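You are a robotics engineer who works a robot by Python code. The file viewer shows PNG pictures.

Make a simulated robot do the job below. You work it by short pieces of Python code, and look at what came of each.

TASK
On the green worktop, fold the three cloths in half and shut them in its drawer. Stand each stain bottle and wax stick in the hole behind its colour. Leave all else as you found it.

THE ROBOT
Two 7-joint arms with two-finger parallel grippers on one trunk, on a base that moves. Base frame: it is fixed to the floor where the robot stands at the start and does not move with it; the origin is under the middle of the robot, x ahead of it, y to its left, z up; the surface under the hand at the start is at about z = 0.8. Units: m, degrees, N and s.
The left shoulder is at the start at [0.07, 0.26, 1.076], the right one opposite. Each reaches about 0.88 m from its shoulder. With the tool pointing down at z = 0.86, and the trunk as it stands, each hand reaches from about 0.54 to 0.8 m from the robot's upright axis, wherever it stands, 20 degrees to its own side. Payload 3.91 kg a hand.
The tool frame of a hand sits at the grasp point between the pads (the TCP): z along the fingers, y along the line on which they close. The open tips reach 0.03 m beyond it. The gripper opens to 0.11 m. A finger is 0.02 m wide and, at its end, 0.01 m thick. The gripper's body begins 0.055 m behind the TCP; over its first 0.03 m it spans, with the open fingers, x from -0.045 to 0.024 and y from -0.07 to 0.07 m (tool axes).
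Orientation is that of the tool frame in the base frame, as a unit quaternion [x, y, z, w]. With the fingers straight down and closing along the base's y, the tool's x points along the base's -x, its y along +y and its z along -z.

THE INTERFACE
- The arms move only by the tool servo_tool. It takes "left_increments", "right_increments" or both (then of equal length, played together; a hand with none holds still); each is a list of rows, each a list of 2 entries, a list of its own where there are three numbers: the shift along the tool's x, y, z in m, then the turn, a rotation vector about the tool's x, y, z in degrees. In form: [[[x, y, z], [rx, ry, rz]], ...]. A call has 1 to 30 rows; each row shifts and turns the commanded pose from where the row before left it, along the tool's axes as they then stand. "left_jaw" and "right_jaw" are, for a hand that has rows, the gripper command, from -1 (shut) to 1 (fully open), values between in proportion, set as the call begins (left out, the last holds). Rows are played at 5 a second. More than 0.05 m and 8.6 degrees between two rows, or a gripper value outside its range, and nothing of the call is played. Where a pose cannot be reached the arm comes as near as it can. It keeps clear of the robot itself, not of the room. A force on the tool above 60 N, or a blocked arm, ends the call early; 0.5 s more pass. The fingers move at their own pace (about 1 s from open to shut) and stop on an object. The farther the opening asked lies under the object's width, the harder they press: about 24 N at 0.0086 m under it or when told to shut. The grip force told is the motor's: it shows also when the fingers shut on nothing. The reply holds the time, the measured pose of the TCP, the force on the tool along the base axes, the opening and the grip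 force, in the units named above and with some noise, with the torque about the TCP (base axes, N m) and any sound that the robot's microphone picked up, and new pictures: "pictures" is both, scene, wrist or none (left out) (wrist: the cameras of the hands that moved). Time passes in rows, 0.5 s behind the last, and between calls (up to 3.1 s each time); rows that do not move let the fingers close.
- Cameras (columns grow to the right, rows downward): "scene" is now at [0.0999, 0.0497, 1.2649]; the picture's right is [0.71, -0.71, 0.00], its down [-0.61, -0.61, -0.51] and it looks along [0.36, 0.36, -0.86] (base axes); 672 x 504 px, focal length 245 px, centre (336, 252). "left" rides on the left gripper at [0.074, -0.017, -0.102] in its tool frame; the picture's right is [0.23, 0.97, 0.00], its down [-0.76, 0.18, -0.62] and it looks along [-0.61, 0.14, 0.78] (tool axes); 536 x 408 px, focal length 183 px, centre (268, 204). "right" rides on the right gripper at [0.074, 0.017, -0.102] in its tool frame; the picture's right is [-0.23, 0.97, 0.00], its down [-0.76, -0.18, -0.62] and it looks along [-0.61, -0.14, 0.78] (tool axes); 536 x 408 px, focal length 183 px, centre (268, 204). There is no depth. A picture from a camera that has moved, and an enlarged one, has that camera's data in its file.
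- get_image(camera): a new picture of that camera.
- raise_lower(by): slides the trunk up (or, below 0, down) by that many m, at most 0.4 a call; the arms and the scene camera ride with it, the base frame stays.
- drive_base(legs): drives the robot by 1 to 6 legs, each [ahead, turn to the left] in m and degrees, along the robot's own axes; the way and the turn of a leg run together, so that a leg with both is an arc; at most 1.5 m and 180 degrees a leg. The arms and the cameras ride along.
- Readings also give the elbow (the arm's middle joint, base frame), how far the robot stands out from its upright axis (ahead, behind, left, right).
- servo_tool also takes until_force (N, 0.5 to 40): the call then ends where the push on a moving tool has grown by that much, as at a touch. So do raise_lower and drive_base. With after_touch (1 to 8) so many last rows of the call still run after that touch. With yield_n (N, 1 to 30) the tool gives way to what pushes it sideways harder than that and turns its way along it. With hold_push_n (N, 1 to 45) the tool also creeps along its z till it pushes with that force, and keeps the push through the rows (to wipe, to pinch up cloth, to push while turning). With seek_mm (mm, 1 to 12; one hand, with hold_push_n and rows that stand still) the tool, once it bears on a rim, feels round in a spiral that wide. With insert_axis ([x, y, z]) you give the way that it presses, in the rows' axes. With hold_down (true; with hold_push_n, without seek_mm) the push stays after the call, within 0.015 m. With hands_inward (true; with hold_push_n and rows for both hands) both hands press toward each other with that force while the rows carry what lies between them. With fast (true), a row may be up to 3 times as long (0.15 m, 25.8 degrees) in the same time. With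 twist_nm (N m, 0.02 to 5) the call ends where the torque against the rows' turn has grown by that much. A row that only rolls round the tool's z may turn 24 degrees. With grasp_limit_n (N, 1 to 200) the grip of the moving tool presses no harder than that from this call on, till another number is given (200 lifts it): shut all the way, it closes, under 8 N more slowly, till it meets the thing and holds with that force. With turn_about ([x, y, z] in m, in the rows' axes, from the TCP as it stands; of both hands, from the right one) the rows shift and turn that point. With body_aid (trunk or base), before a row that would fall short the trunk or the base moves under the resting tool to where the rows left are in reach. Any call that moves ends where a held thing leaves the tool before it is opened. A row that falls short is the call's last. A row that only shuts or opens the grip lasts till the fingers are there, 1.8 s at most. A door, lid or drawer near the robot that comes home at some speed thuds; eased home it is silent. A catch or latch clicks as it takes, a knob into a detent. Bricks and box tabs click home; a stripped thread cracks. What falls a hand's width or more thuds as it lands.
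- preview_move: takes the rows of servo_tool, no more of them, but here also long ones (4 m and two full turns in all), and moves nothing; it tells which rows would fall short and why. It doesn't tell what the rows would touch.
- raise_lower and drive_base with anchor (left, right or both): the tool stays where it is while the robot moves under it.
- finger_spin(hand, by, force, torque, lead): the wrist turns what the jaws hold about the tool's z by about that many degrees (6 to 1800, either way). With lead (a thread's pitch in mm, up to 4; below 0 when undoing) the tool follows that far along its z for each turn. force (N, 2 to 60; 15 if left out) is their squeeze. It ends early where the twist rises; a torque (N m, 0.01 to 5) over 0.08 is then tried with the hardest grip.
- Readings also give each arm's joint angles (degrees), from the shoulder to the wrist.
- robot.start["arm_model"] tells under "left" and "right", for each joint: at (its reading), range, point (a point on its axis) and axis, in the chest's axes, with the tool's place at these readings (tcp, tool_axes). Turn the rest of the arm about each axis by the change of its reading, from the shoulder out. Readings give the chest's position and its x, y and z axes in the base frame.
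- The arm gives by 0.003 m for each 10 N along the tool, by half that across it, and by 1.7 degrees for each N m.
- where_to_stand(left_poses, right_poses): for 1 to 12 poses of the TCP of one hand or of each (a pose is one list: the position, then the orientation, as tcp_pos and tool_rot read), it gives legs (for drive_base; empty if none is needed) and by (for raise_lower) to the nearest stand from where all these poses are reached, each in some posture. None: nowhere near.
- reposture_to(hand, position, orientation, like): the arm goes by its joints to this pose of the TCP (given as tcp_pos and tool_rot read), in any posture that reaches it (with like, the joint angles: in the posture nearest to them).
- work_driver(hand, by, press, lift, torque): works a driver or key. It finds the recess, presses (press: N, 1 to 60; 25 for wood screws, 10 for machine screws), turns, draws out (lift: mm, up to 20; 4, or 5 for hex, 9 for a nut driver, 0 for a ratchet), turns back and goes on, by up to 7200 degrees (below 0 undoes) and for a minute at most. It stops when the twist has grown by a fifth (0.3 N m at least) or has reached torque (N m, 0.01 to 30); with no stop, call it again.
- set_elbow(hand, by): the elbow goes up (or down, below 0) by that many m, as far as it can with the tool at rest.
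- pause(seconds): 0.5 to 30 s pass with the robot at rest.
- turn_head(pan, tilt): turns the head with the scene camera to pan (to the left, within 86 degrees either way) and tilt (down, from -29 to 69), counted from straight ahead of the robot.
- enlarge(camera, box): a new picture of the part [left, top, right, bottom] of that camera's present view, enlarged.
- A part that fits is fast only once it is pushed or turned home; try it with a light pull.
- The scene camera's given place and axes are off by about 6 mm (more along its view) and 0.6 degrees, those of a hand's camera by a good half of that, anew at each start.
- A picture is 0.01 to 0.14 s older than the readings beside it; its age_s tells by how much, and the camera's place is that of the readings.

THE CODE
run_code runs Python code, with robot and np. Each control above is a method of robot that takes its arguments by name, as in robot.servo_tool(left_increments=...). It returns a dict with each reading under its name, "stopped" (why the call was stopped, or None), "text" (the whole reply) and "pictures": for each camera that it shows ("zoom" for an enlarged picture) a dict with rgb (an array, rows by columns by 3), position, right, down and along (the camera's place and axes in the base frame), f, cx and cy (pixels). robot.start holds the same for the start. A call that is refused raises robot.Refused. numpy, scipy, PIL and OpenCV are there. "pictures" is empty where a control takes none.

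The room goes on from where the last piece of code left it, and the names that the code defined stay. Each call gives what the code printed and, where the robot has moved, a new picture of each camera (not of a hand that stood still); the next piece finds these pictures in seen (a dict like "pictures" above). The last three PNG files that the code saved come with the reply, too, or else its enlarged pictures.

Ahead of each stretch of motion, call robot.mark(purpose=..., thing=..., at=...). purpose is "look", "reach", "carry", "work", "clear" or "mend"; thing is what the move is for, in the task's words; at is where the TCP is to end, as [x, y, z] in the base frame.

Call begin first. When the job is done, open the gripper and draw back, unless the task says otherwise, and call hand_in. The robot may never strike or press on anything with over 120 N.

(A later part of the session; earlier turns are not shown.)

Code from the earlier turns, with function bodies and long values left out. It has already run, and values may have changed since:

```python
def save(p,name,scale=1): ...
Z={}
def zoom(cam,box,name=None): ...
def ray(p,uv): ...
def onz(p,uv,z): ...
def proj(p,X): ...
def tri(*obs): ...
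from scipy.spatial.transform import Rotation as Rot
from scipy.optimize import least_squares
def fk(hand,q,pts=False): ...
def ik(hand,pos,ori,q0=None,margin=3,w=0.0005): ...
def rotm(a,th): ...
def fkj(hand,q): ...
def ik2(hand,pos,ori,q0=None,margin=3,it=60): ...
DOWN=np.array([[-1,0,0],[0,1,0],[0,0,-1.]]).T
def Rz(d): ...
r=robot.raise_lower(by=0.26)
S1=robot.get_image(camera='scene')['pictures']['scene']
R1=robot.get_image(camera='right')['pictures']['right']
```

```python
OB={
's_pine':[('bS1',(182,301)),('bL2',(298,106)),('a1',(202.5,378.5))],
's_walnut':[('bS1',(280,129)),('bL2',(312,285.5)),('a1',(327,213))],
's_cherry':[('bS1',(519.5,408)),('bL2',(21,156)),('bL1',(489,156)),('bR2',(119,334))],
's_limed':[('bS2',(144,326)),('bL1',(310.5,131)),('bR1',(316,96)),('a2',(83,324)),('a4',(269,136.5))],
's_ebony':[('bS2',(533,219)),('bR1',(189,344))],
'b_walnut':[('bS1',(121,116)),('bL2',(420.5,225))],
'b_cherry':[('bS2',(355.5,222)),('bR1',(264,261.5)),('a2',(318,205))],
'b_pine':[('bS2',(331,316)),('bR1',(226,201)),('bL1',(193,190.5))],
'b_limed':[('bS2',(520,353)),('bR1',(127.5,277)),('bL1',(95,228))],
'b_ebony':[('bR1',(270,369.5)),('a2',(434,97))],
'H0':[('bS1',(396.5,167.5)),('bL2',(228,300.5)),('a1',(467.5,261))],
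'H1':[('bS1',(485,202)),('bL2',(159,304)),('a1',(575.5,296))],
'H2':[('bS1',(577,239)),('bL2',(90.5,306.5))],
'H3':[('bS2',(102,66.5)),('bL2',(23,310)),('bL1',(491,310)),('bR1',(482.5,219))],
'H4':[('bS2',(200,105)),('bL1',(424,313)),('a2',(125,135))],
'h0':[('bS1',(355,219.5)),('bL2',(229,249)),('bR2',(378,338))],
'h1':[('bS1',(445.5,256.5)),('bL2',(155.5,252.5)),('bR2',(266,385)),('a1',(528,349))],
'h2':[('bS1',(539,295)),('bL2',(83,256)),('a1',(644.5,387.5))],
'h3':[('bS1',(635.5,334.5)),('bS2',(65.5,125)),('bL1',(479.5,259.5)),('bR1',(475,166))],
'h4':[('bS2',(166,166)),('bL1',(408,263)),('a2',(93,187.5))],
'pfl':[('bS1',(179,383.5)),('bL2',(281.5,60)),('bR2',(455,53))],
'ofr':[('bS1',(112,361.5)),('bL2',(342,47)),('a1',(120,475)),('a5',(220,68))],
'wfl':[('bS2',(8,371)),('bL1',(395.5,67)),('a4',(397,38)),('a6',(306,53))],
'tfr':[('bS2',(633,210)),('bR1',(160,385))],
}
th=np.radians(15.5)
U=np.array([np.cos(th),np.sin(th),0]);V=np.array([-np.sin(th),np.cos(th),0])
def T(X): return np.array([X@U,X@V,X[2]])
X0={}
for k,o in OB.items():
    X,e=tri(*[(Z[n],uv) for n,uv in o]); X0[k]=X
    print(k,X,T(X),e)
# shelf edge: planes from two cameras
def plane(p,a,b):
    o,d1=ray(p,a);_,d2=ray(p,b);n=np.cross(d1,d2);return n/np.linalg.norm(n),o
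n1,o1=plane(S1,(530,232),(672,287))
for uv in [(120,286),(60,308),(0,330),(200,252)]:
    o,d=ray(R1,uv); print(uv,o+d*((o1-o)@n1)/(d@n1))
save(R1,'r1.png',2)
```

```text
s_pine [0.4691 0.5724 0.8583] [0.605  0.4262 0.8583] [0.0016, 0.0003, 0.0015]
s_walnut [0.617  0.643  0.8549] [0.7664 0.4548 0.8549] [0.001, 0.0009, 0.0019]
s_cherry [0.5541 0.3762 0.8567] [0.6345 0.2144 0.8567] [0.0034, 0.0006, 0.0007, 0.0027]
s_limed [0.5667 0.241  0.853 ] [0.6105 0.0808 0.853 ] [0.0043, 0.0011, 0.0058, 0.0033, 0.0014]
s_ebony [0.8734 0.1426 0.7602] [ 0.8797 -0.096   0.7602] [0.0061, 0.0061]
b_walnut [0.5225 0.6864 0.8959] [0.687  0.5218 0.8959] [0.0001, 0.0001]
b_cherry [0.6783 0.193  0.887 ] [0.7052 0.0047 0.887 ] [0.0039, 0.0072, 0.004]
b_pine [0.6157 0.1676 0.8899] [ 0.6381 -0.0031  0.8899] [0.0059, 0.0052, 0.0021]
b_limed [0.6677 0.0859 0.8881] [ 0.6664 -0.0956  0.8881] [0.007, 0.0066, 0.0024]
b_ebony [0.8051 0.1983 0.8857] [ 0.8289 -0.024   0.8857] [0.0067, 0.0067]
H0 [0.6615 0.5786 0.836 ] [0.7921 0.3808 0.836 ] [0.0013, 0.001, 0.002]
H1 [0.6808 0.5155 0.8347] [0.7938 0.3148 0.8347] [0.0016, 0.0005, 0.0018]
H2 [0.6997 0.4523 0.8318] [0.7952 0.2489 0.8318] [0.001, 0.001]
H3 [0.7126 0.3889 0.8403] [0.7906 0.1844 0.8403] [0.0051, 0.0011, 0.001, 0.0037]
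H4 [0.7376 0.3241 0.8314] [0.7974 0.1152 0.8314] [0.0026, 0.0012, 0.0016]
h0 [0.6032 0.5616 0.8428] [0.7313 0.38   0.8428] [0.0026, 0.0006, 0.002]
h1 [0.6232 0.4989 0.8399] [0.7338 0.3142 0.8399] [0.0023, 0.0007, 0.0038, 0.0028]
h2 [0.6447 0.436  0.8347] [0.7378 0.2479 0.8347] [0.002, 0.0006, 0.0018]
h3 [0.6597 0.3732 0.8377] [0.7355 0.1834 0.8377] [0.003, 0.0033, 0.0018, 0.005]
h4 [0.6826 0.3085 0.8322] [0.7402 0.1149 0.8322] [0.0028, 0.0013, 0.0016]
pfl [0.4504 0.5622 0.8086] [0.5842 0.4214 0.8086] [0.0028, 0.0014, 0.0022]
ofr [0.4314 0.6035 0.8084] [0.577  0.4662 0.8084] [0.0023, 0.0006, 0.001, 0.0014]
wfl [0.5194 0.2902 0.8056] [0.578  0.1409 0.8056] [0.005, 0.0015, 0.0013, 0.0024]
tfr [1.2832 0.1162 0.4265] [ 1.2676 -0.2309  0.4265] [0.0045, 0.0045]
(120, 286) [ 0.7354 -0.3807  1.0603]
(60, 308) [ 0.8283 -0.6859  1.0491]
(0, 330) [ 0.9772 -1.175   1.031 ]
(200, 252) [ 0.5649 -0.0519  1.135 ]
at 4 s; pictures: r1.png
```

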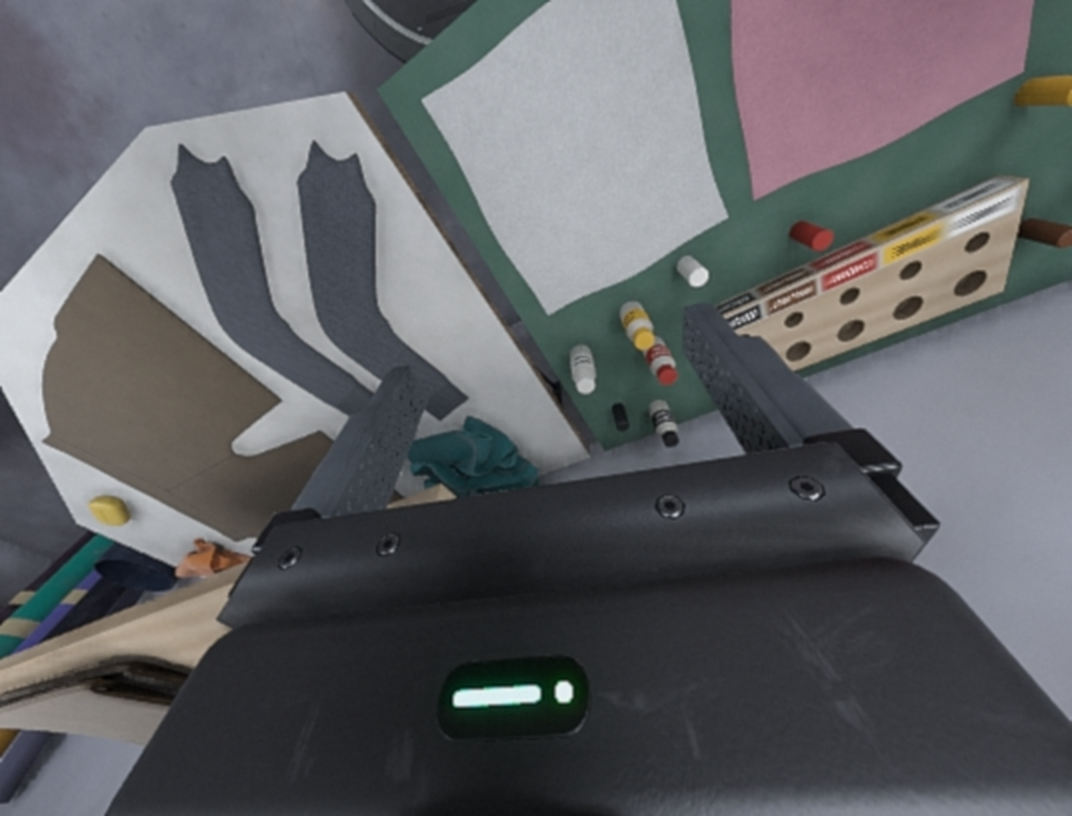

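```python
robot.mark(purpose='look',thing='free floor behind, for a stand before the green worktop',at=[0.43,0.46,1.22])
r=robot.turn_head(pan=86,tilt=35)
S2=r['pictures']['scene']
print({a:(b if a!='rgb' else b.shape) for a,b in S2.items()})
for uv in [(0,250),(0,400),(0,503),(100,300),(100,400)]: print(uv,onz(S2,uv,0))
```

```text
{'position': array([0.057 , 0.093 , 1.5598]), 'right': array([ 0.9974, -0.0722, -0.0001]), 'down': array([-0.0415, -0.5721, -0.8191]), 'along': array([ 0.0591,  0.817 , -0.5736]), 'f': 245.4, 'cx': 336.0, 'cy': 252.0, 'age_s': 0.026, 'rgb': (504, 672, 3)}
(0, 250) [-3.5377  2.6263  0.    ]
(0, 400) [-1.8887  0.9271  0.    ]
(0, 503) [-1.434   0.4585  0.    ]
(100, 300) [-1.8738  1.7396  0.    ]
(100, 400) [-1.2948  0.8841  0.    ]
at 5 s; pictures: scene
```

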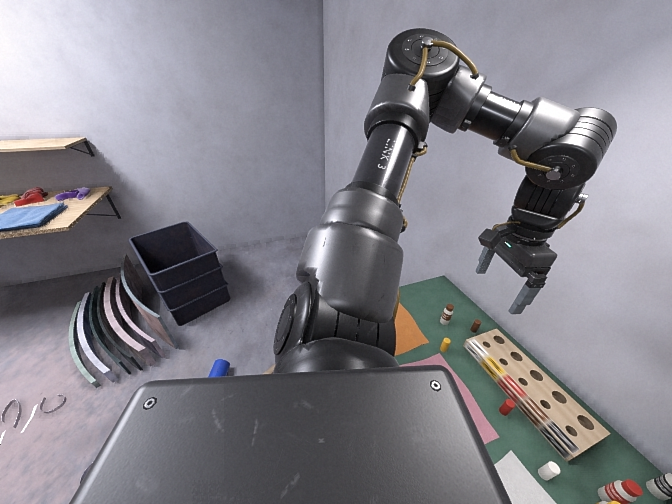

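```python
def onu(p,uv,u):
    o,d=ray(p,uv); return o+d*(u-o@U)/(d@U)
for uv in [(80,118),(250,213),(515,349)]: print('edge top',T(onz(Z['a3'],uv,0.803)))
print('edge bottom',T(onu(Z['a3'],(499,353),0.279)))
for u in (0.28,0.29,0.30):
    print(u,[T(onu(Z['a3'],uv,u)) for uv in [(338,296),(355,283),(180,214),(153,186)]])
zoom('scene',[330,300,520,442],'c1')
p=Z['a3']; save(p['rgb'][140:240,100:233],'a3c.png',6)
```

```text
edge top [0.2801 0.1403 0.803 ]
edge top [0.2765 0.0143 0.803 ]
edge top [ 0.2781 -0.1507  0.803 ]
edge bottom [ 0.279  -0.1509  0.7816]
0.28 [array([ 0.28  , -0.0636,  0.7275]), array([ 0.28  , -0.0638,  0.7685]), array([0.28  , 0.0578, 0.7213]), array([0.28  , 0.0819, 0.7492])]
0.29 [array([ 0.29  , -0.0686,  0.696 ]), array([ 0.29  , -0.0688,  0.7394]), array([0.29  , 0.0599, 0.6894]), array([0.29  , 0.0854, 0.7189])]
0.3 [array([ 0.3   , -0.0736,  0.6645]), array([ 0.3   , -0.0738,  0.7103]), array([0.3   , 0.0621, 0.6575]), array([0.3   , 0.089 , 0.6887])]
at 5 s; pictures: c1.png, a3c.png
```

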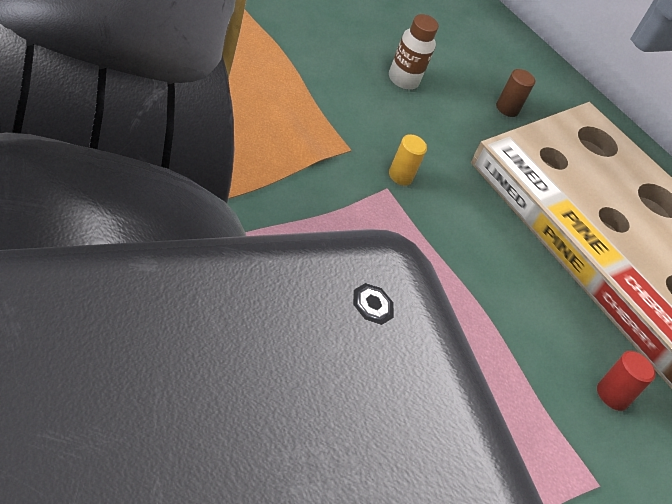

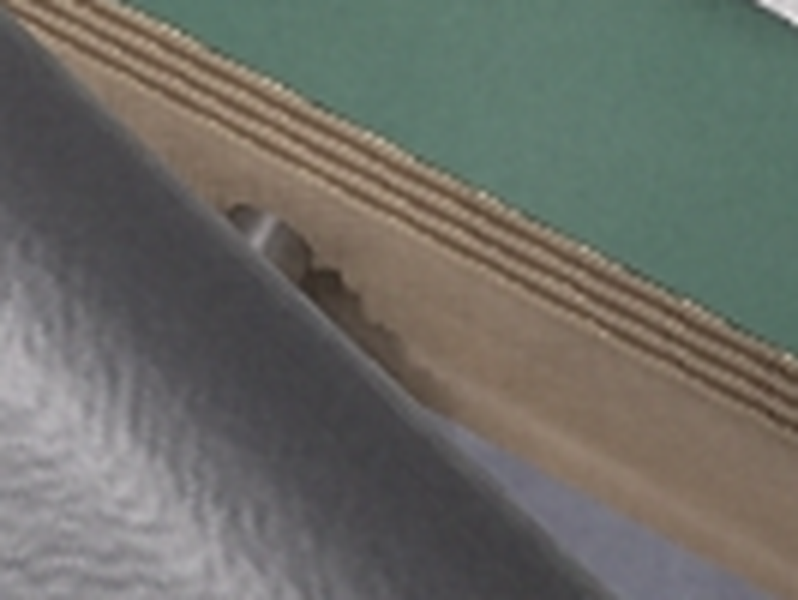

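```python
def simlegs(st,legs):
    x,y,h=st
    for s,t in legs:
        tr=np.radians(t); c=s*(np.sinc(tr/2/np.pi)); a=np.radians(h)+tr/2
        x+=c*np.cos(a);y+=c*np.sin(a);h+=t
    return np.array([x,y,h])
def W(u,v,z=0): return u*U+v*V+np.array([0,0,z])
st=r['robot x, y, heading']; tg=W(-0.22,0.29)
s=least_squares(lambda p:simlegs(st,[[-0.04,p[0]],[p[1],0],[-0.04,15.5-st[2]-p[0]]])[:2]-tg[:2],[-40,-0.3]).x
legs=[[-0.04,float(s[0])],[float(s[1]),0],[-0.04,float(15.5-st[2]-s[0])]]
print(legs)
robot.mark(purpose='reach',thing='the drawer of the green worktop',at=[0.13,0.41,1.19])
r=robot.drive_base(legs=legs)
print(r['text'])
r=robot.turn_head(pan=0,tilt=55)
S3=r['pictures']['scene']; save(S3,'s3.png',2)
print({a:(b if a!='rgb' else b.shape) for a,b in S3.items()})
```

```text
[[-0.04, -42.75738463779583], [-0.2918307197319679, 0], [-0.04, 58.35738463779583]]
time_s: 20.4
left_tcp_pos: [0.0033, 0.7752, 1.2223]
left_tool_rot: [-0.134, 0.991, 0.0, 0.0]
left_force: [-0.1, -0.2, 0.2]
left_wrist_torque: [0.03, -0.01, 0.0]
left_grip_width: 0.11
left_gripper_force: 0.0
left_joint angles: [-25.5, 130.5, 22.1, 114.8, -64.8, 28.3, 138.2]
left_elbow: [-0.234, 0.796, 1.5529]
right_tcp_pos: [0.1275, 0.4098, 1.194]
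right_tool_rot: [-0.134, 0.991, 0.0, 0.0]
right_force: [-0.2, 0.1, 0.4]
right_wrist_torque: [-0.01, -0.04, -0.02]
right_grip_width: 0.11
right_gripper_force: 0.0
right_joint angles: [130.7, -14.0, -121.0, 93.6, -45.3, 36.8, -158.6]
right_elbow: [0.09, 0.177, 1.559]
trunk travel left (down, up): [-0.845, 0.095]
robot x, y, heading: [-0.287, 0.2178, 15.4]
stands out: [0.5, 0.28, 0.62, 0.33]
chest position: [-0.2885, 0.2209, 1.3353]
chest axes: [[0.9643, 0.2648, -0.0006], [-0.2648, 0.9643, 0.0002], [0.0006, 0.0, 1.0]]
head pan, tilt: [85.9, 35.0]
{'position': array([-0.168 ,  0.2545,  1.5306]), 'right': array([ 0.2656, -0.9641,  0.0002]), 'down': array([-0.7895, -0.2176, -0.5739]), 'along': array([ 0.5533,  0.1523, -0.8189]), 'f': 245.4, 'cx': 336.0, 'cy': 252.0, 'age_s': 0.025, 'rgb': (504, 672, 3)}
at 22 s; pictures: scene, right, left, s3.png
```

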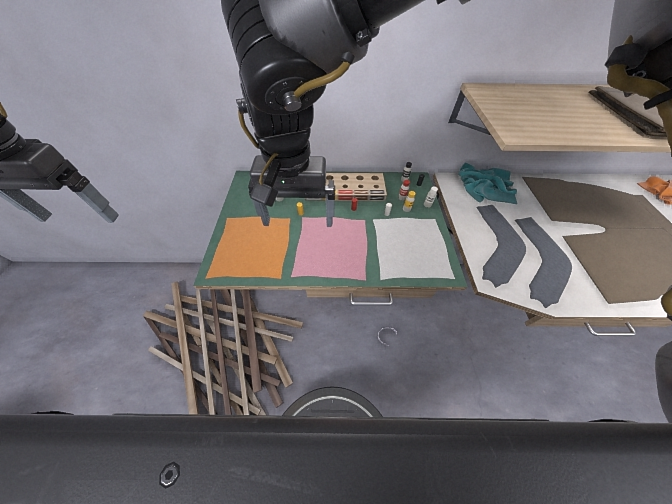

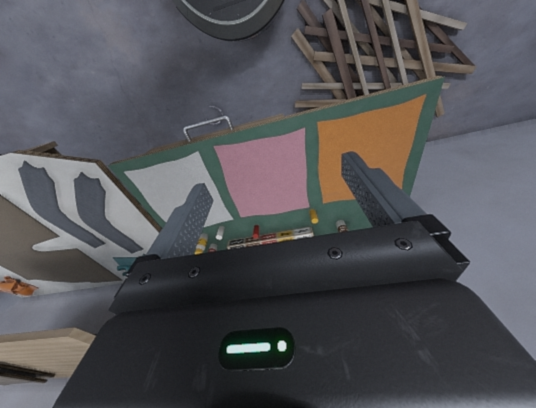

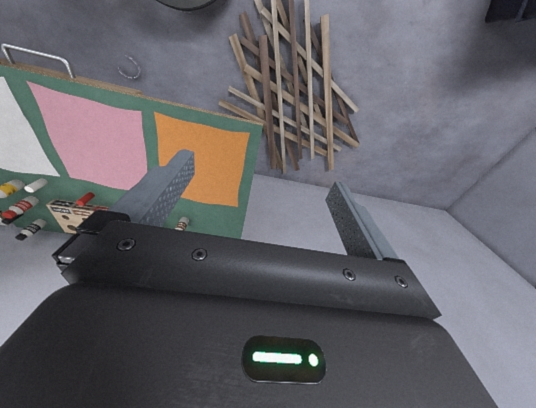

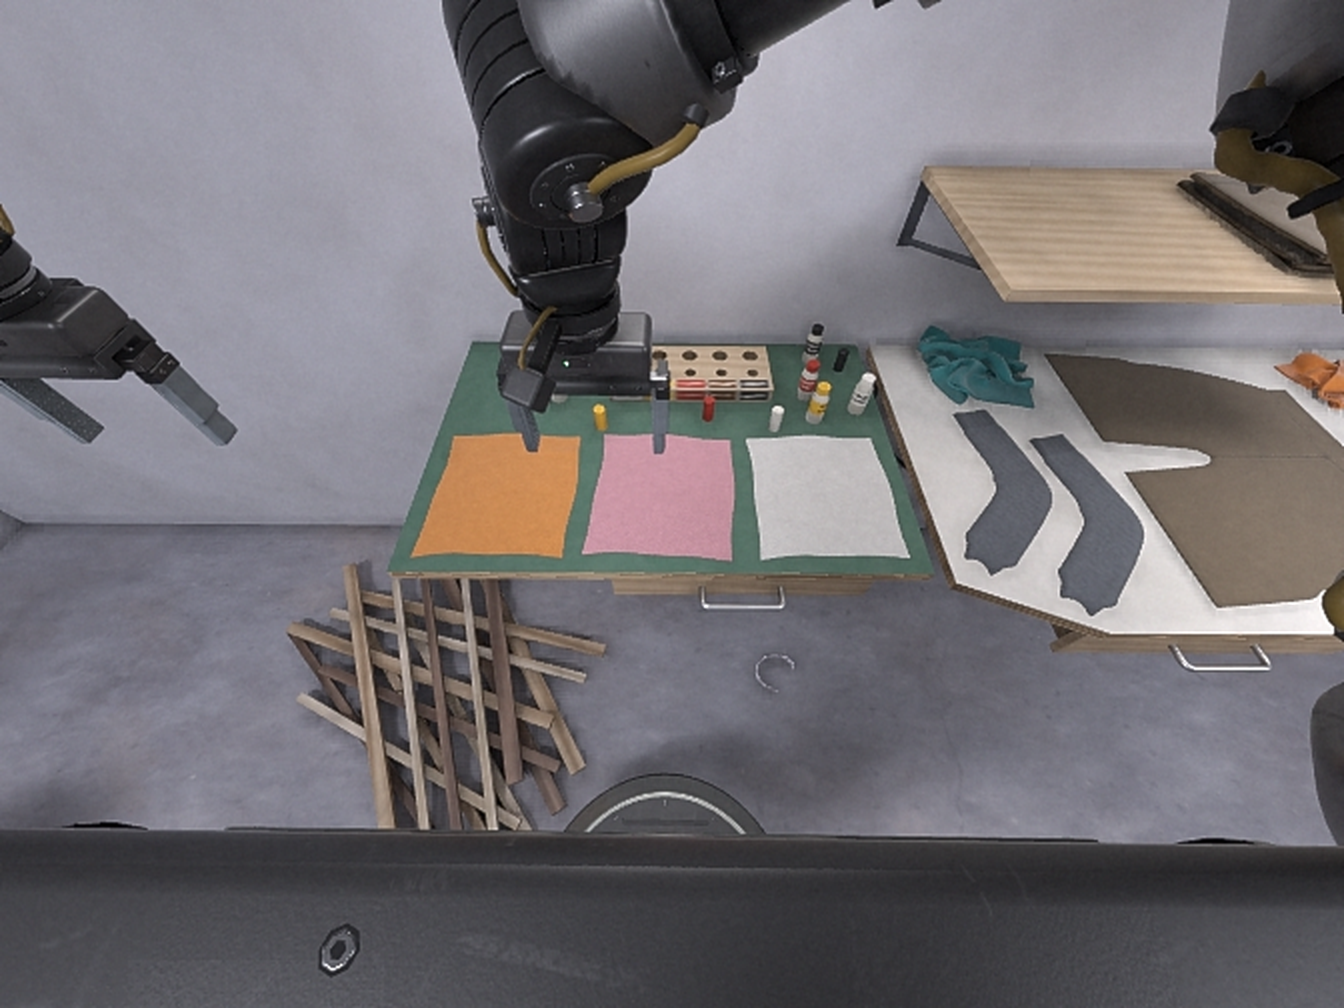

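```python
L3=seen['left'];R3=seen['right']
for uv in [(292,384),(303,324),(293,339),(283,405),(264,414),(245,414)]: print('batten',uv,T(onz(S3,uv,0.02)))
print('base front',T(onz(S3,(332,387),0.3)),T(onz(S3,(332,387),0.15)), 'robot',T(np.array([-0.287,0.2178,0])))
zoom('scene',[295,265,445,340],'d1')
zoom('left',[0,20,150,134],'d2')
zoom('right',[150,80,290,186],'d3')
```

```text
batten (292, 384) [0.0852 0.5298 0.02  ]
batten (303, 324) [0.4169 0.4948 0.02  ]
batten (293, 339) [0.3255 0.5481 0.02  ]
batten (283, 405) [-0.0122  0.567   0.02  ]
batten (264, 414) [-0.0513  0.6598  0.02  ]
batten (245, 414) [-0.0511  0.7575  0.02  ]
base front [0.0399 0.3074 0.3   ] [0.0563 0.3095 0.15  ] robot [-0.2184  0.2866  0.    ]
at 22 s; pictures: d1.png, d2.png, d3.png
```

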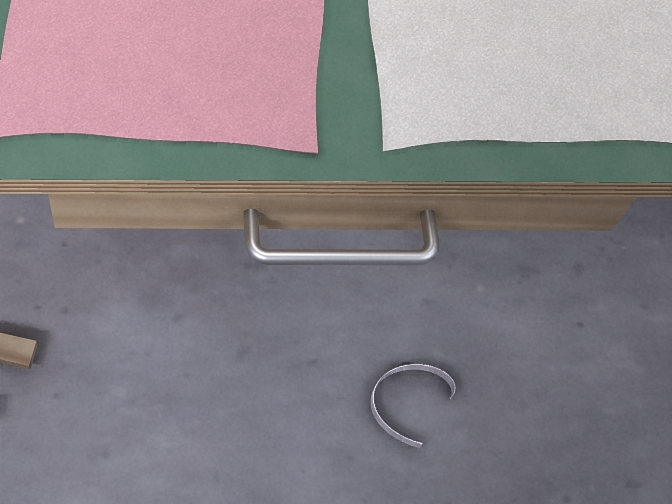

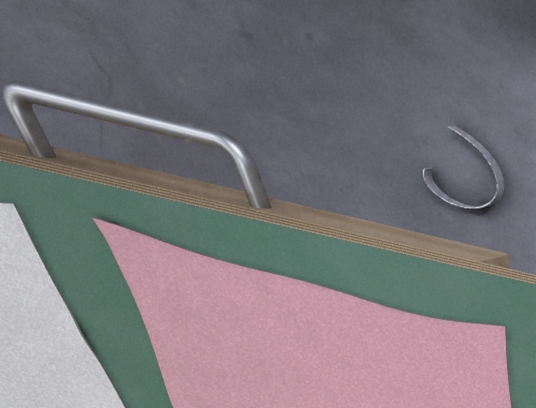

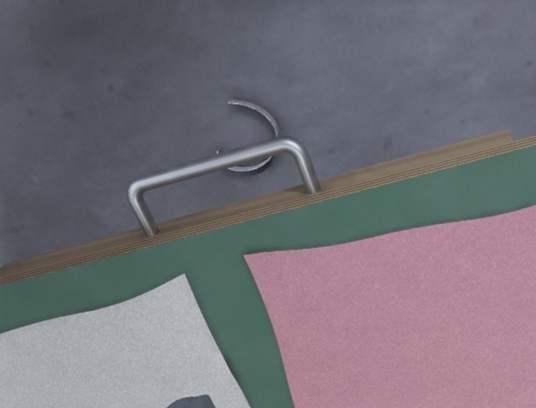

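```python
OB2={
'hl':[('d1',(254,254)),('d2',(230,143)),('d3',(292,146))],
'hr':[('d1',(431,254)),('d2',(13,93)),('d3',(135,189))],
'pl':[('d1',(250.5,211)),('d2',(261,208)),('d3',(313,192))],
'pr':[('d1',(428,212)),('d2',(47,156)),('d3',(153,235))],
'dbl':[('d1',(56,228)),('d2',(508,253)),('d3',(508,130))],
'ring1':[('d1',(421,445)),('d2',(449,127)),('d3',(229,102))],
'ring2':[('d1',(452,398)),('d2',(426,169)),('d3',(219,152))],
'pnr':[('d1',(318,153)),('d2',(92,217)),('d3',(243.5,254.5))],
'wnl':[('d1',(383.5,150.5)),('d2',(16,203)),('d3',(185.5,273.5))],
}
for k,o in OB2.items():
    X,e=tri(*[(Z[n],uv) for n,uv in o]); X0[k]=X
    print(k,T(X),e)
for uv in [(373,400),(415,365),(455,385)]: print('ring',T(onz(Z['d1'],uv,0.0)))
for uv in [(0,180),(336,181),(671,183)]: print('edge',T(onz(Z['d1'],uv,0.804)))
for uv in [(56,228),(612,230)]: print('drawer bottom',T(onu(Z['d1'],uv,0.284)))
zoom('scene',[190,195,340,307],'d4')
zoom('scene',[330,195,480,307],'d5')
```

```text
hl [0.2541 0.2337 0.7378] [0.0063, 0.0025, 0.0054]
hr [0.2573 0.0977 0.7309] [0.0066, 0.0045, 0.006]
pl [0.2915 0.2356 0.7338] [0.0055, 0.0028, 0.0037]
pr [0.2939 0.094  0.7275] [0.006, 0.0033, 0.0054]
dbl [0.2893 0.3923 0.7044] [0.0044, 0.0017, 0.0037]
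ring1 [ 0.2943 -0.0248  0.0367] [0.012, 0.007, 0.0072]
ring2 [ 0.3593 -0.0758  0.0305] [0.0142, 0.0075, 0.0094]
pnr [0.3022 0.1901 0.8093] [0.0052, 0.003, 0.0045]
wnl [0.3071 0.1403 0.8035] [0.005, 0.003, 0.0051]
ring [0.3511 0.0293 0.    ]
ring [ 0.3992 -0.0343  0.    ]
ring [ 0.3714 -0.0862  0.    ]
edge [0.2772 0.4244 0.804 ]
edge [0.276  0.1775 0.804 ]
edge [ 0.2739 -0.0681  0.804 ]
drawer bottom [0.284  0.393  0.7056]
drawer bottom [ 0.284  -0.0602  0.7002]
at 22 s; pictures: d4.png, d5.png
```

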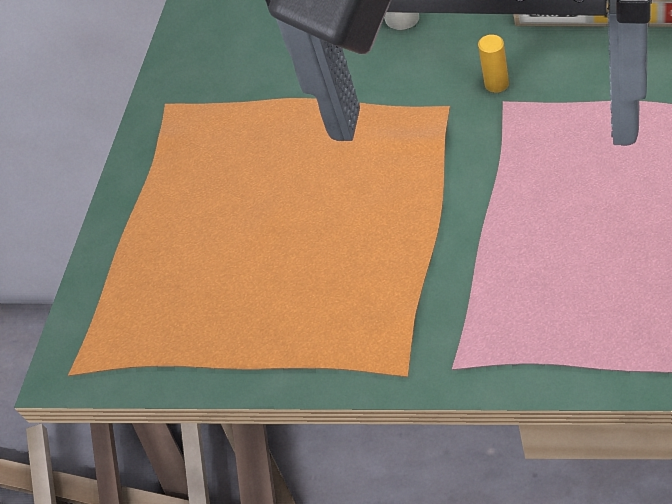

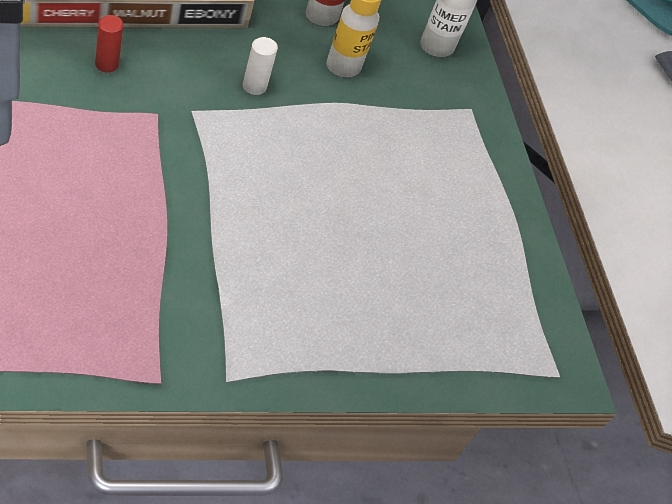

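```python
from scipy.spatial.transform import Slerp
from scipy.interpolate import CubicSpline, PchipInterpolator
ST={}
def upd(r):
    for k,v in r.items():
        if k not in ('pictures','text'): ST[k]=v
    return r
upd(r)
def pose(h): return np.array(ST[h+'_tcp_pos'],float),Rot.from_quat(ST[h+'_tool_rot']).as_matrix()
RT=Rz(15.5)
def ori(yaw=0,tilt=0,az=0,side=0):
    # tool down, rolled by yaw about vertical, then tips swung forward by tilt (towards azimuth az), table frame
    return RT@Rz(az)@Rot.from_euler('y',-tilt,degrees=True).as_matrix()@Rot.from_euler('x',side,degrees=True).as_matrix()@Rz(yaw)@DOWN
def quat(Rm): return [float(x) for x in Rot.from_matrix(Rm).as_quat()]
def incs(p0,R0,poses):
    rows=[]
    for p,Rm in poses:
        rows.append([[float(x) for x in R0.T@(p-p0)],[float(x) for x in np.degrees(Rot.from_matrix(R0.T@Rm).as_rotvec())]])
        p0,R0=p,Rm
    return rows
def chest(): return np.array(ST['chest position']),np.array(ST['chest axes']).T
for x in (0.35,0.28,0.22,0.18,0.14,0.10):
    p=W(-0.218+x,0.287,0.73)
    t=robot.where_to_stand(right_poses=[list(map(float,p))+quat(ori(90,0))])
    print(x,t['text'].replace('\n',' | ')[:200])
p0,R0=pose('right')
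t=robot.preview_move(right_increments=incs(p0,R0,[(W(0.2,0.165,0.95),ori(90,30)),(W(0.24,0.165,0.75),ori(90,30))]))
print(t['text'])
```

```text
0.35 legs: [] | by: -0.1
0.28 legs: [] | by: 0.0
0.22 legs: [] | by: 0.0
0.18 legs: [] | by: 0.0
0.14 legs: [] | by: 0.0
0.1 legs: [] | by: 0.0
right hand would fall short: row 1, 2 (row 1: the arm would meet the robot's body; short by 0.237 m and 70.0 degrees; another posture of the arm reaches the last pose; with body_aid the robot looks for a place from which the rows are in reach)
at 22 s; pictures: scene
```

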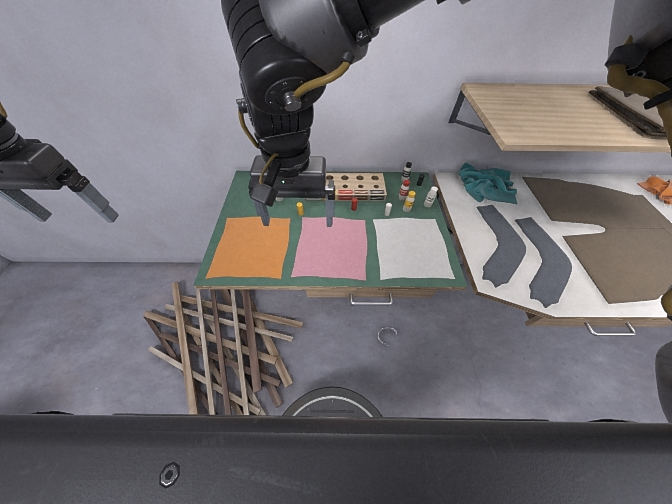

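```python
for x in (0.12,0.10,0.08,0.06,0.04,0.02,0.0,-0.04):
    p=W(-0.218+x,0.287,0.73)
    t=robot.where_to_stand(right_poses=[list(map(float,p))+quat(ori(0,0))])
    print(x,t['text'].replace('\n',' | ')[:200])
def ikw(h,p,Rm,q0=None,ch=None,margin=3):
    c,A=chest() if ch is None else ch
    q,e,P=ik2(h,A.T@(p-c),A.T@Rm,[20,10,0,80,0,-100,0] if q0 is None else q0,margin=margin,it=100)
    return q,e,P
for nm,p,o in [('pre',W(0.20,0.165,0.95),ori(90,32)),('grasp',W(0.245,0.165,0.748),ori(90,32)),('out',W(0.02,0.165,0.748),ori(90,32))]:
    q,e,P=ikw('right',p,o,[0,20,0,100,0,-70,-90]); print(nm,q.round(0),round(e,4),'elbow',P[3],'wrist',P[5])
```

```text
0.12 legs: [] | by: 0.0
0.1 legs: [] | by: 0.0
0.08 legs: [] | by: 0.0
0.06 legs: [] | by: 0.0
0.04 legs: [[0.0, -90.0], [0.075, 0.0], [0.0, 105.0]] | by: 0.0
0.02 legs: [[0.0, -90.0], [0.075, 0.0], [0.0, 105.0]] | by: 0.0
0.0 legs: [[0.0, -90.0], [0.075, 0.0], [0.0, 120.0]] | by: 0.0
-0.04 legs: [[0.0, -90.0], [0.075, 0.0], [0.0, 120.0]] | by: 0.0
pre [  15.   22.  -51.  128.   -2. -101.  -34.] 0.0001 elbow [ 0.1822 -0.3771 -0.3435] wrist [ 0.3191 -0.1245 -0.2241]
grasp [  1.   5. -38.  88.  28. -57. -78.] 0.0 elbow [ 0.1039 -0.2751 -0.3779] wrist [ 0.3641 -0.1244 -0.4261]
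out [-26.   9. -48. 107.  52. -43. -95.] 0.0001 elbow [-0.0797 -0.2952 -0.3474] wrist [ 0.1392 -0.125  -0.4261]
at 22 s; pictures: scene
```

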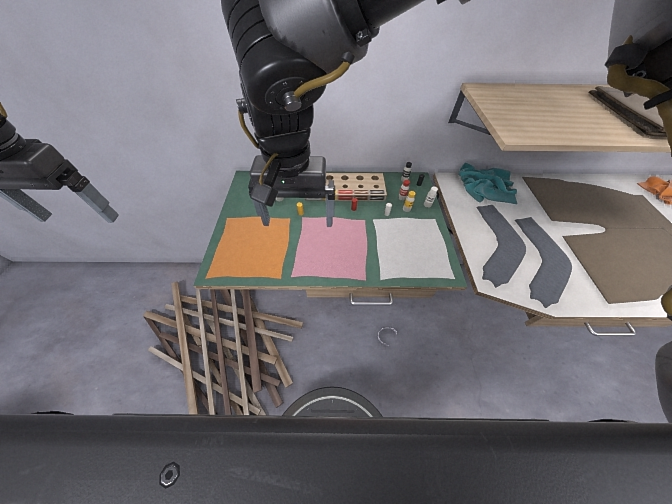

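```python
p=W(0.18,0.165,0.92);o=ori(90,32)
q,e,P=ikw('right',p,o,[0,20,-30,100,0,-70,-70]); print(q.round(0),e)
c,A=chest(); q0=np.array(ST['right_joint angles'])
for s in np.linspace(0,1,9):
    pp,oo,J,PP=fkj('right',q0+(q-q0)*s); print(round(s,2),T(c+A@pp),T(c+A@PP[5]))
robot.mark(purpose='reach',thing='the drawer handle',at=[float(x) for x in W(0.245,0.165,0.748)])
r=upd(robot.reposture_to(hand='right',position=[float(x) for x in p],orientation=quat(o),like=[float(x) for x in q]))
print(r['text'])
```

```text
[ 25.  29. -73. 127.  11. -97. -26.] 8.620303211243008e-05
0.0 [0.2316 0.3609 1.1943] [0.2318 0.3607 1.3843]
0.12 [0.211  0.4136 1.1442] [0.2222 0.3552 1.3246]
0.25 [0.1927 0.4594 1.1244] [0.2064 0.3457 1.276 ]
0.38 [0.1926 0.4838 1.1238] [0.1889 0.3307 1.2362]
0.5 [0.2137 0.4765 1.1217] [0.1717 0.3094 1.2019]
0.62 [0.2434 0.4339 1.0995] [0.1542 0.2816 1.1698]
0.75 [0.2597 0.3602 1.0505] [0.1345 0.2475 1.1384]
0.88 [0.2417 0.2659 0.984 ] [0.1101 0.2082 1.1082]
1.0 [0.1799 0.165  0.9201] [0.0792 0.165  1.0812]
time_s: 26.6
left_tcp_pos: [0.0029, 0.7754, 1.2223]
left_tool_rot: [-0.134, 0.991, 0.0, 0.0]
left_force: [0.0, -0.2, -0.1]
left_wrist_torque: [0.02, 0.0, 0.0]
left_grip_width: 0.11
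left_gripper_force: 0.1
left_joint angles: [-25.5, 130.6, 22.1, 114.8, -64.9, 28.3, 138.2]
left_elbow: [-0.234, 0.796, 1.5529]
right_tcp_pos: [0.1289, 0.2063, 0.9198]
right_tool_rot: [0.765, -0.581, 0.167, -0.222]
right_force: [0.1, -0.1, 0.0]
right_wrist_torque: [-0.02, 0.02, -0.01]
right_grip_width: 0.11
right_gripper_force: 0.2
right_joint angles: [24.0, 29.5, -71.7, 127.1, 9.1, -96.4, -25.1]
right_elbow: [0.033, -0.127, 1.025]
trunk travel left (down, up): [-0.845, 0.095]
robot x, y, heading: [-0.2869, 0.2178, 15.3]
stands out: [0.48, 0.28, 0.62, 0.49]
chest position: [-0.289, 0.2211, 1.3349]
chest axes: [[0.9643, 0.2647, -0.0002], [-0.2647, 0.9643, -0.0001], [0.0002, 0.0002, 1.0]]
head pan, tilt: [0.1, 55.0]
at 27 s; pictures: scene, right
```

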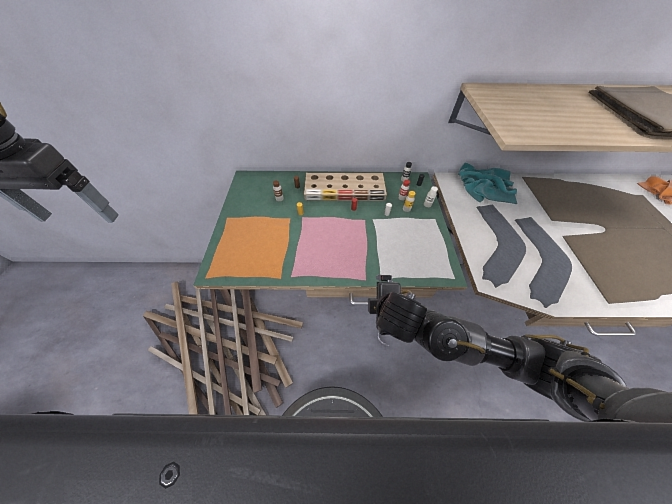

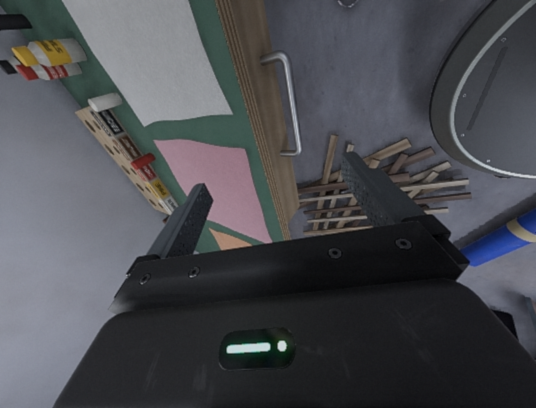

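```python
zoom('right',[190,40,350,162],'e1')
zoom('scene',[262,150,374,234],'e2')
zoom('scene',[345,150,457,234],'e3')
```

```text
at 27 s; pictures: e1.png, e2.png, e3.png
```

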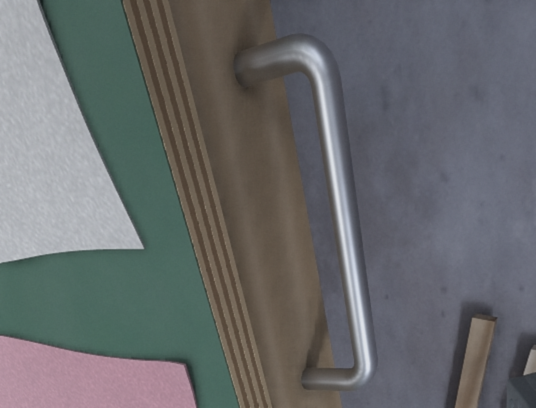

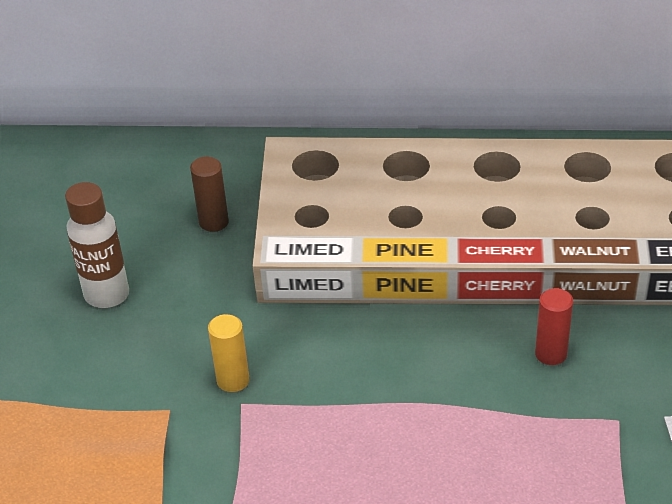

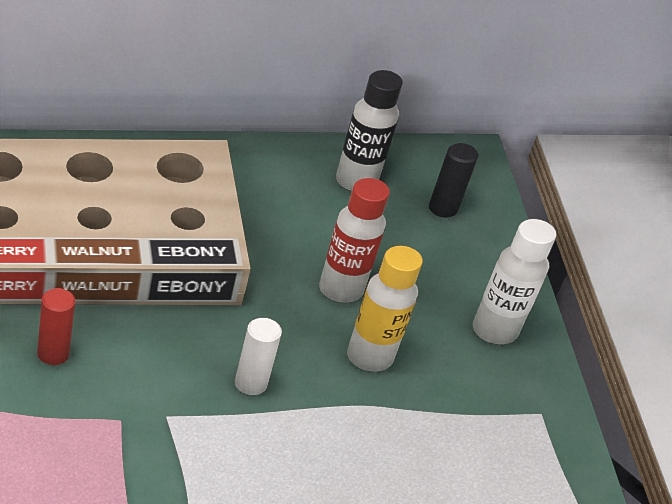

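```python
OBS={**{k:list(v) for k,v in OB.items()},**{k:list(v) for k,v in OB2.items()}}
add={
's_pine':[('e2',(225.5,326))],'s_walnut':[('e2',(206,166))],'s_cherry':[('e2',(556,299)),('e3',(58.5,299))],
's_limed':[('e3',(264.5,329.5))],'s_ebony':[('e3',(462,152.5))],'b_walnut':[('e2',(84,194.5))],'b_cherry':[('e3',(371,191))],
'b_pine':[('e3',(403,260))],'b_limed':[('e3',(537.5,231.5))],'b_ebony':[('e3',(385,81))],
'H0':[('e2',(315.5,165.5))],'H1':[('e2',(406,166))],'H2':[('e2',(497,166.5))],'H3':[('e2',(587.5,167)),('e3',(89.5,167))],'H4':[('e3',(180,167.5))],
'h0':[('e2',(312,216))],'h1':[('e2',(405.5,216.5))],'h2':[('e2',(499,217.5))],'h3':[('e2',(592.5,218)),('e3',(94.5,218))],'h4':[('e3',(187.5,218.5))],
'pfl':[('e2',(241,404))],'ofr':[('e2',(170,410.5))],'wfl':[('e3',(166.5,417))],'tfr':[('e3',(498,134))],
'pnr':[('e1',(184.5,363.5)),('d5',(161,383))],'wnl':[('e1',(143,248.5)),('a3',(102,91)),('d5',(226.5,381.5))],
'hl':[('e1',(362,374))],'hr':[('e1',(318,58))],'pl':[('e1',(305,379))],'pr':[('e1',(240,69))],
'pfr':[('e3',(121,421)),('e2',(619,421)),('bR2',(3,267)),('bL1',(430.5,60)),('a6',(374.5,18))],
'wfr':[('e3',(541.5,414)),('bR1',(63,158)),('bL1',(92,90))],
'rfl':[('e2',(252.5,267.5)),('bS1',(263.5,249)),('bR2',(464,232)),('a1',(306,340))],
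'rbl':[('e2',(265.5,137)),('bS1',(370,121)),('bL2',(266.5,325.5))],
'rbr':[('e3',(227.5,140)),('bS2',(276,95)),('bL1',(395,341)),('a2',(205,127))],
}
for k,v in add.items(): OBS.setdefault(k,[]).extend(v)
CAM={n:'scene' for n in Z}
for n in ('a4','a5','bL1','bL2','d2'): CAM[n]='left'
for n in ('a6','bR1','bR2','d3','e1'): CAM[n]='right'
CAL={c:np.zeros(6) for c in ('scene','left','right')}
def cal(p,c,d=None):
    d=CAL[c] if d is None else d
    Rm=np.array([p['right'],p['down'],p['along']]).T
    R2=Rm@Rot.from_rotvec(d[3:]).as_matrix()
    q=dict(p); q['position']=p['position']+Rm@d[:3]; q['right'],q['down'],q['along']=R2.T
    return q
def BA(OBS,sig=1.2,verbose=True):
    names=list(OBS); cams=['scene','left','right']
    x0=np.r_[np.concatenate([CAL[c] for c in cams]),np.concatenate([tri(*[(cal(Z[n],CAM[n]),uv) for n,uv in OBS[k]])[0] for k in names])]
    pri=np.r_[[.004,.004,.007],np.radians([.45]*3),[.0025,.0025,.004],np.radians([.3]*3),[.0025,.0025,.004],np.radians([.3]*3)]
    used={n for k in names for n,_ in OBS[k]}
    def f(x):
        C={n:cal(Z[n],CAM[n],x[6*cams.index(CAM[n]):][:6]) for n in used}
        res=[x[:18]/pri]
        for i,k in enumerate(names):
            X=x[18+3*i:21+3*i]
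            for n,uv in OBS[k]: res.append((proj(C[n],X)-np.array(uv)-0.5)/sig)
        return np.concatenate(res)
    s=least_squares(f,x0,loss='soft_l1',x_scale=0.005)
    for i,c in enumerate(cams): CAL[c]=s.x[6*i:6*i+6]
    j=18;out={}
    for i,k in enumerate(names):
        out[k]=s.x[18+3*i:21+3*i]; m=len(OBS[k]); e=s.fun[j:j+2*m].reshape(-1,2)*sig; j+=2*m
        if verbose: print(k,T(out[k]),np.linalg.norm(e,axis=1).round(1))
    for c in cams: print(c,CAL[c][:3]*1000,np.degrees(CAL[c][3:]))
    return out
X1=BA(OBS)
```

```text
s_pine [0.6067 0.4287 0.8536] [0.2 0.3 0.6 0.5]
s_walnut [0.7675 0.4584 0.8517] [0.9 0.7 0.8 0.8]
s_cherry [0.6364 0.215  0.8534] [0.9 0.6 0.5 0.8 0.1 0.5]
s_limed [0.6117 0.0821 0.8525] [0.2 0.1 0.4 1.  0.3 0.3]
s_ebony [ 0.7961 -0.0819  0.8518] [0.2 1.  0.9]
b_walnut [0.6902 0.5261 0.889 ] [0.5 0.2 0.4]
b_cherry [0.7077 0.0068 0.8874] [0.4 0.4 0.3 0.3]
b_pine [ 0.6402 -0.0029  0.8885] [0.5 0.6 0.5 0.9]
b_limed [ 0.668  -0.095   0.8887] [0.4 0.2 0.1 0.5]
b_ebony [ 0.8281 -0.0224  0.8877] [0.9 0.4 0.6]
H0 [0.7914 0.3834 0.8358] [0.2 0.2 0.1 0.3]
H1 [0.7928 0.3177 0.8355] [0.6 0.4 0.3 0.2]
H2 [0.7929 0.2513 0.8363] [0.2 0.2 0.2]
H3 [0.7943 0.1854 0.836 ] [0.2 0.1 0.2 0.2 0.1 0.1]
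H4 [0.7955 0.1196 0.8359] [0.5 0.2 0.3 0.2]
h0 [0.7353 0.3825 0.8363] [0.  0.4 0.3 0.3]
h1 [0.7365 0.3166 0.836 ] [0.3 0.2 0.2 0.4 0.3]
h2 [0.7373 0.2505 0.8361] [0.1 0.1 0.2 0.2]
h3 [0.7383 0.1847 0.836 ] [0.4 0.2 0.2 0.2 0.2 0.2]
h4 [0.7393 0.1187 0.836 ] [0.1 0.  0.1 0.1]
pfl [0.5858 0.4225 0.8033] [0.9 0.5 0.8 0.7]
ofr [0.5788 0.4685 0.8032] [0.5 0.7 0.1 0.8 0.1]
wfl [0.58   0.1415 0.8034] [1.2 0.5 0.5 0.8 0.5]
tfr [ 0.8849 -0.1415  0.8029] [0.5 1.3 0.1]
hl [0.2573 0.2258 0.729 ] [4.1 1.6 1.4 0.7]
hr [0.259  0.0926 0.7281] [1.5 1.3 1.2 2.1]
pl [0.2943 0.2303 0.7275] [0.4 0.7 1.7 0.4]
pr [0.2965 0.0892 0.7255] [0.3 1.7 1.4 0.7]
dbl [0.2925 0.3873 0.6943] [0.3 0.6 1. ]
ring1 [ 0.301  -0.04    0.0158] [0.5 0.6 0.3]
ring2 [ 0.3668 -0.0908  0.0118] [2.2 0.6 1.3]
pnr [0.3048 0.1847 0.8046] [0.3 0.5 0.  0.6 0.9]
wnl [0.3093 0.1359 0.8015] [0.6 1.6 0.2 0.8 0.4 0.4]
pfr [0.5759 0.1715 0.8031] [0.3 0.3 0.4 1.  0.2]
wfr [ 0.5874 -0.1092  0.8032] [0.5 1.1 0.4]
rfl [0.6834 0.4197 0.8357] [1.5 0.1 0.2 0.7]
rbl [0.8234 0.4222 0.8348] [0.8 0.9 0.4]
rbr [0.8285 0.0817 0.8353] [0.4 0.5 0.3 0.5]
scene [ 0.9958 -0.179   8.1534] [ 0.2006  0.1308 -0.9439]
left [ 1.2276 -0.8569  1.3427] [ 0.0213  0.0236 -0.028 ]
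right [-2.192  -1.5123 -3.1512] [-0.1305 -0.4226  0.0113]
at 27 s; pictures: none, as the robot has not moved
```

```python
def C(n): return cal(Z[n],CAM[n])
ZT=0.8022
e=[onz(C('d4'),(15,408),ZT),onz(C('d4'),(600,410),ZT),onz(C('d5'),(100,411),ZT),onz(C('d5'),(613,415),ZT)]
d=e[0]-e[-1]; print(np.degrees(np.arctan2(-d[0],d[1])))
d=X1['H0']+X1['h0']-X1['H4']-X1['h4']; print(np.degrees(np.arctan2(-d[0],d[1])))
TH=16.35; th=np.radians(TH); U=np.array([np.cos(th),np.sin(th),0]);V=np.array([-np.sin(th),np.cos(th),0]); RT=Rz(TH)
print([T(x) for x in e])
for k in X1: print(k,T(X1[k]))
# bar centre line from two views
def line2(p1,a1,b1,p2,uv):
    n,o=plane(p1,a1,b1); o2,d2=ray(p2,uv); return o2+d2*((o-o2)@n)/(d2@n)
for uv in [(331,120),(344,220),(360,330)]:
    print('bar',T(line2(C('d1'),(280,258),(410,258),C('e1'),uv)))
print('edge low',T(onu(C('e1'),(225,220),T(e[2])[0])),'edge top',T(onz(C('e1'),(184,220),ZT)))
print('front bottom',T(onu(C('e1'),(305,220),T(X1['pl'])[0])))
CL={}
for nm,n,pts in [('orange','d4',[(165,104),(450,106.5),(408,376),(68,375.5),(128,228),(440,228),(305,99),(240,368)]),('white','d5',[(191.5,111),(472,109),(560,377.5),(226.5,381.5),(211,228),(519,228),(335,103),(390,373)])]:
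    CL[nm]=np.array([T(onz(C(n),uv,0.803)) for uv in pts]); print(nm,CL[nm][:,:2].round(3).tolist())
CL['pink']=np.array([T(onz(C(n),uv,0.803)) for n,uv in [('d4',(503,101.5)),('d5',(158,114)),('d5',(161,383)),('d4',(453,369)),('d4',(487,228)),('d5',(167,228)),('d5',(20,101)),('d5',(10,372))]]); print('pink',CL['pink'][:,:2].round(3).tolist())
print('robot',T(np.r_[ST['robot x, y, heading'][:2],0]))
```

```text
16.074492774038237
16.38694908199896
[array([0.2882, 0.7452, 0.8022]), array([0.2873, 0.3201, 0.8022]), array([0.2866, 0.227 , 0.8022]), array([ 0.2839, -0.15  ,  0.8022])]
s_pine [0.613  0.4197 0.8536]
s_walnut [0.7742 0.4469 0.8517]
s_cherry [0.6395 0.2055 0.8534]
s_limed [0.6129 0.073  0.8525]
s_ebony [ 0.7948 -0.0937  0.8518]
b_walnut [0.6979 0.5158 0.889 ]
b_cherry [ 0.7077 -0.0037  0.8874]
b_pine [ 0.64   -0.0124  0.8885]
b_limed [ 0.6665 -0.1049  0.8887]
b_ebony [ 0.8276 -0.0347  0.8877]
H0 [0.797  0.3716 0.8358]
H1 [0.7975 0.3059 0.8355]
H2 [0.7965 0.2395 0.8363]
H3 [0.797  0.1736 0.836 ]
H4 [0.7972 0.1078 0.8359]
h0 [0.7409 0.3715 0.8363]
h1 [0.7411 0.3057 0.836 ]
h2 [0.7409 0.2396 0.8361]
h3 [0.7409 0.1737 0.836 ]
h4 [0.741  0.1077 0.836 ]
pfl [0.592  0.4138 0.8033]
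ofr [0.5857 0.4599 0.8032]
wfl [0.5821 0.1329 0.8034]
tfr [ 0.8827 -0.1546  0.8029]
hl [0.2606 0.2219 0.729 ]
hr [0.2603 0.0888 0.7281]
pl [0.2977 0.2259 0.7275]
pr [0.2978 0.0848 0.7255]
dbl [0.2983 0.383  0.6943]
ring1 [ 0.3004 -0.0444  0.0158]
ring2 [ 0.3654 -0.0962  0.0118]
pnr [0.3075 0.1802 0.8046]
wnl [0.3113 0.1313 0.8015]
pfr [0.5783 0.163  0.8031]
wfr [ 0.5857 -0.1179  0.8032]
rfl [0.6896 0.4095 0.8357]
rbl [0.8295 0.4099 0.8348]
rbr [0.8296 0.0694 0.8353]
bar [0.2585 0.1097 0.727 ]
bar [0.2551 0.1459 0.7348]
bar [0.2543 0.1946 0.7366]
edge low [0.2866 0.1304 0.7762] edge top [0.2853 0.123  0.8022]
front bottom [0.2977 0.1521 0.6971]
orange [[0.588, 0.712], [0.586, 0.46], [0.315, 0.463], [0.315, 0.715], [0.451, 0.707], [0.452, 0.454], [0.594, 0.589], [0.321, 0.589]]
white [[0.583, 0.133], [0.587, -0.118], [0.315, -0.119], [0.311, 0.132], [0.453, 0.129], [0.454, -0.125], [0.593, 0.004], [0.318, 0.008]]
pink [[0.593, 0.414], [0.579, 0.163], [0.309, 0.181], [0.321, 0.431], [0.452, 0.416], [0.453, 0.165], [0.594, 0.285], [0.319, 0.293]]
robot [-0.214   0.2898  0.    ]
at 27 s; pictures: none, as the robot has not moved
```

```python
def jaw(w): return float(np.clip(-1+2*w/0.11,-1,1))
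def curve(p0,R0,wps,blend=0.04,n=400):
    # dense path through way points, corners rounded
    Pn=[p0]+[np.array(w[0],float) for w in wps]; Rs=[R0]+[w[1] for w in wps]
    seg=[max(np.linalg.norm(Pn[i+1]-Pn[i]),np.linalg.norm(Rot.from_matrix(Rs[i].T@Rs[i+1]).as_rotvec())*0.33,1e-5) for i in range(len(wps))]
    s=np.r_[0,np.cumsum(seg)]; sl=Slerp(s,Rot.from_matrix(np.array(Rs))); Pn=np.array(Pn)
    lin=lambda t: np.array([np.interp(t,s,Pn[:,k]) for k in range(3)])
    def f(x):
        t=x*s[-1]; p=lin(t)
        for i in range(1,len(s)-1):
            b=min(blend,seg[i-1]*0.5,seg[i]*0.5)
            if b>1e-4 and abs(t-s[i])<b:
                a=(t-s[i]+b)/(2*b); p=(1-a)**2*lin(s[i]-b)+2*a*(1-a)*Pn[i]+a*a*lin(s[i]+b)
        return p,sl(min(max(t,0),s[-1])).as_matrix()
    return f,s[-1]
def prof(n,end=0.35,start=0.45):
    w=np.ones(n)
    if n>=3: w[0]=start; w[-1]=end
    if n>=7: w[1]=(1+start)/2+0.1; w[-2]=(1+end)/2
    return np.cumsum(w)/w.sum(),w.max()/w.sum()
def plan(step=0.04,blend=0.04,n=None,**hands):
    cv={h:curve(*pose(h),w,blend) for h,w in hands.items()}
    Lm=max(c[1] for c in cv.values())
    if n is None:
        n=1
        while prof(n)[1]*Lm>step: n+=1
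    xs,_=prof(n)
    return {h+'_increments':incs(*pose(h),[cv[h][0](x) for x in xs]) for h in hands}
def show(r=None,hs=('left','right')):
    if r is not None and r.get('stopped'): print('STOPPED:',r['stopped'])
    if r is not None:
        known=tuple(k+':' for k in r)
        for l in r['text'].split('\n'):
            if not l.startswith(known) or l.startswith('sound'): print('  >',l)
    for h in hs:
        p,Rm=pose(h); F=np.array(ST[h+'_force'])
        print(h,'tcp',T(p),'z',RT.T@Rm[:,2],'F',(RT.T@F).round(1),'w',ST[h+'_grip_width'],'gf',ST[h+'_gripper_force'],'q',np.round(ST[h+'_joint angles']).tolist())
    b=ST['robot x, y, heading']; print('base',T(np.r_[b[:2],0])[:2],round(b[2]-TH,1),'chest z',ST['chest position'][2],'t',ST['time_s'])
def go(step=0.04,blend=0.04,n=None,left=None,right=None,check=True,**kw):
    hands={h:w for h,w in (('left',left),('right',right)) if w is not None}
    rows=plan(step,blend,n,**hands)
    N=len(next(iter(rows.values())))
    assert N<=30,N
    if check:
        t=robot.preview_move(**rows)['text']
        if 'would fall short' in t: raise RuntimeError(t)
    r=upd(robot.servo_tool(**rows,**kw)); show(r,tuple(hands)); return r
def mark(purpose,thing,at): robot.mark(purpose=purpose,thing=thing,at=[float(x) for x in at])
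oh=ori(90,32); zh=oh[:,2]; bar=W(0.258,0.155,0.728); g=bar-0.014*zh
rows=plan(right=[(g-0.07*zh,oh),(g-0.02*zh,oh)])
print(robot.preview_move(**rows)['text'])
mark('reach','the drawer handle',g)
r=go(right=[(g-0.08*zh,oh),(g,oh)],step=0.03,right_jaw=jaw(0.034))
zoom('right',[190,110,370,247],'f1')
```

```text
every row is in reach
right tcp [0.2507 0.1549 0.7403] z [ 0.5237 -0.0041 -0.8519] F [ 0.  -0.2 -0.2] w 0.0336 gf 0.1 q [22.0, 23.0, -71.0, 88.0, 4.0, -62.0, -22.0]
base [-0.214   0.2898] -1.1 chest z 1.3349 t 28.9
at 29 s; pictures: scene, right, f1.png
```

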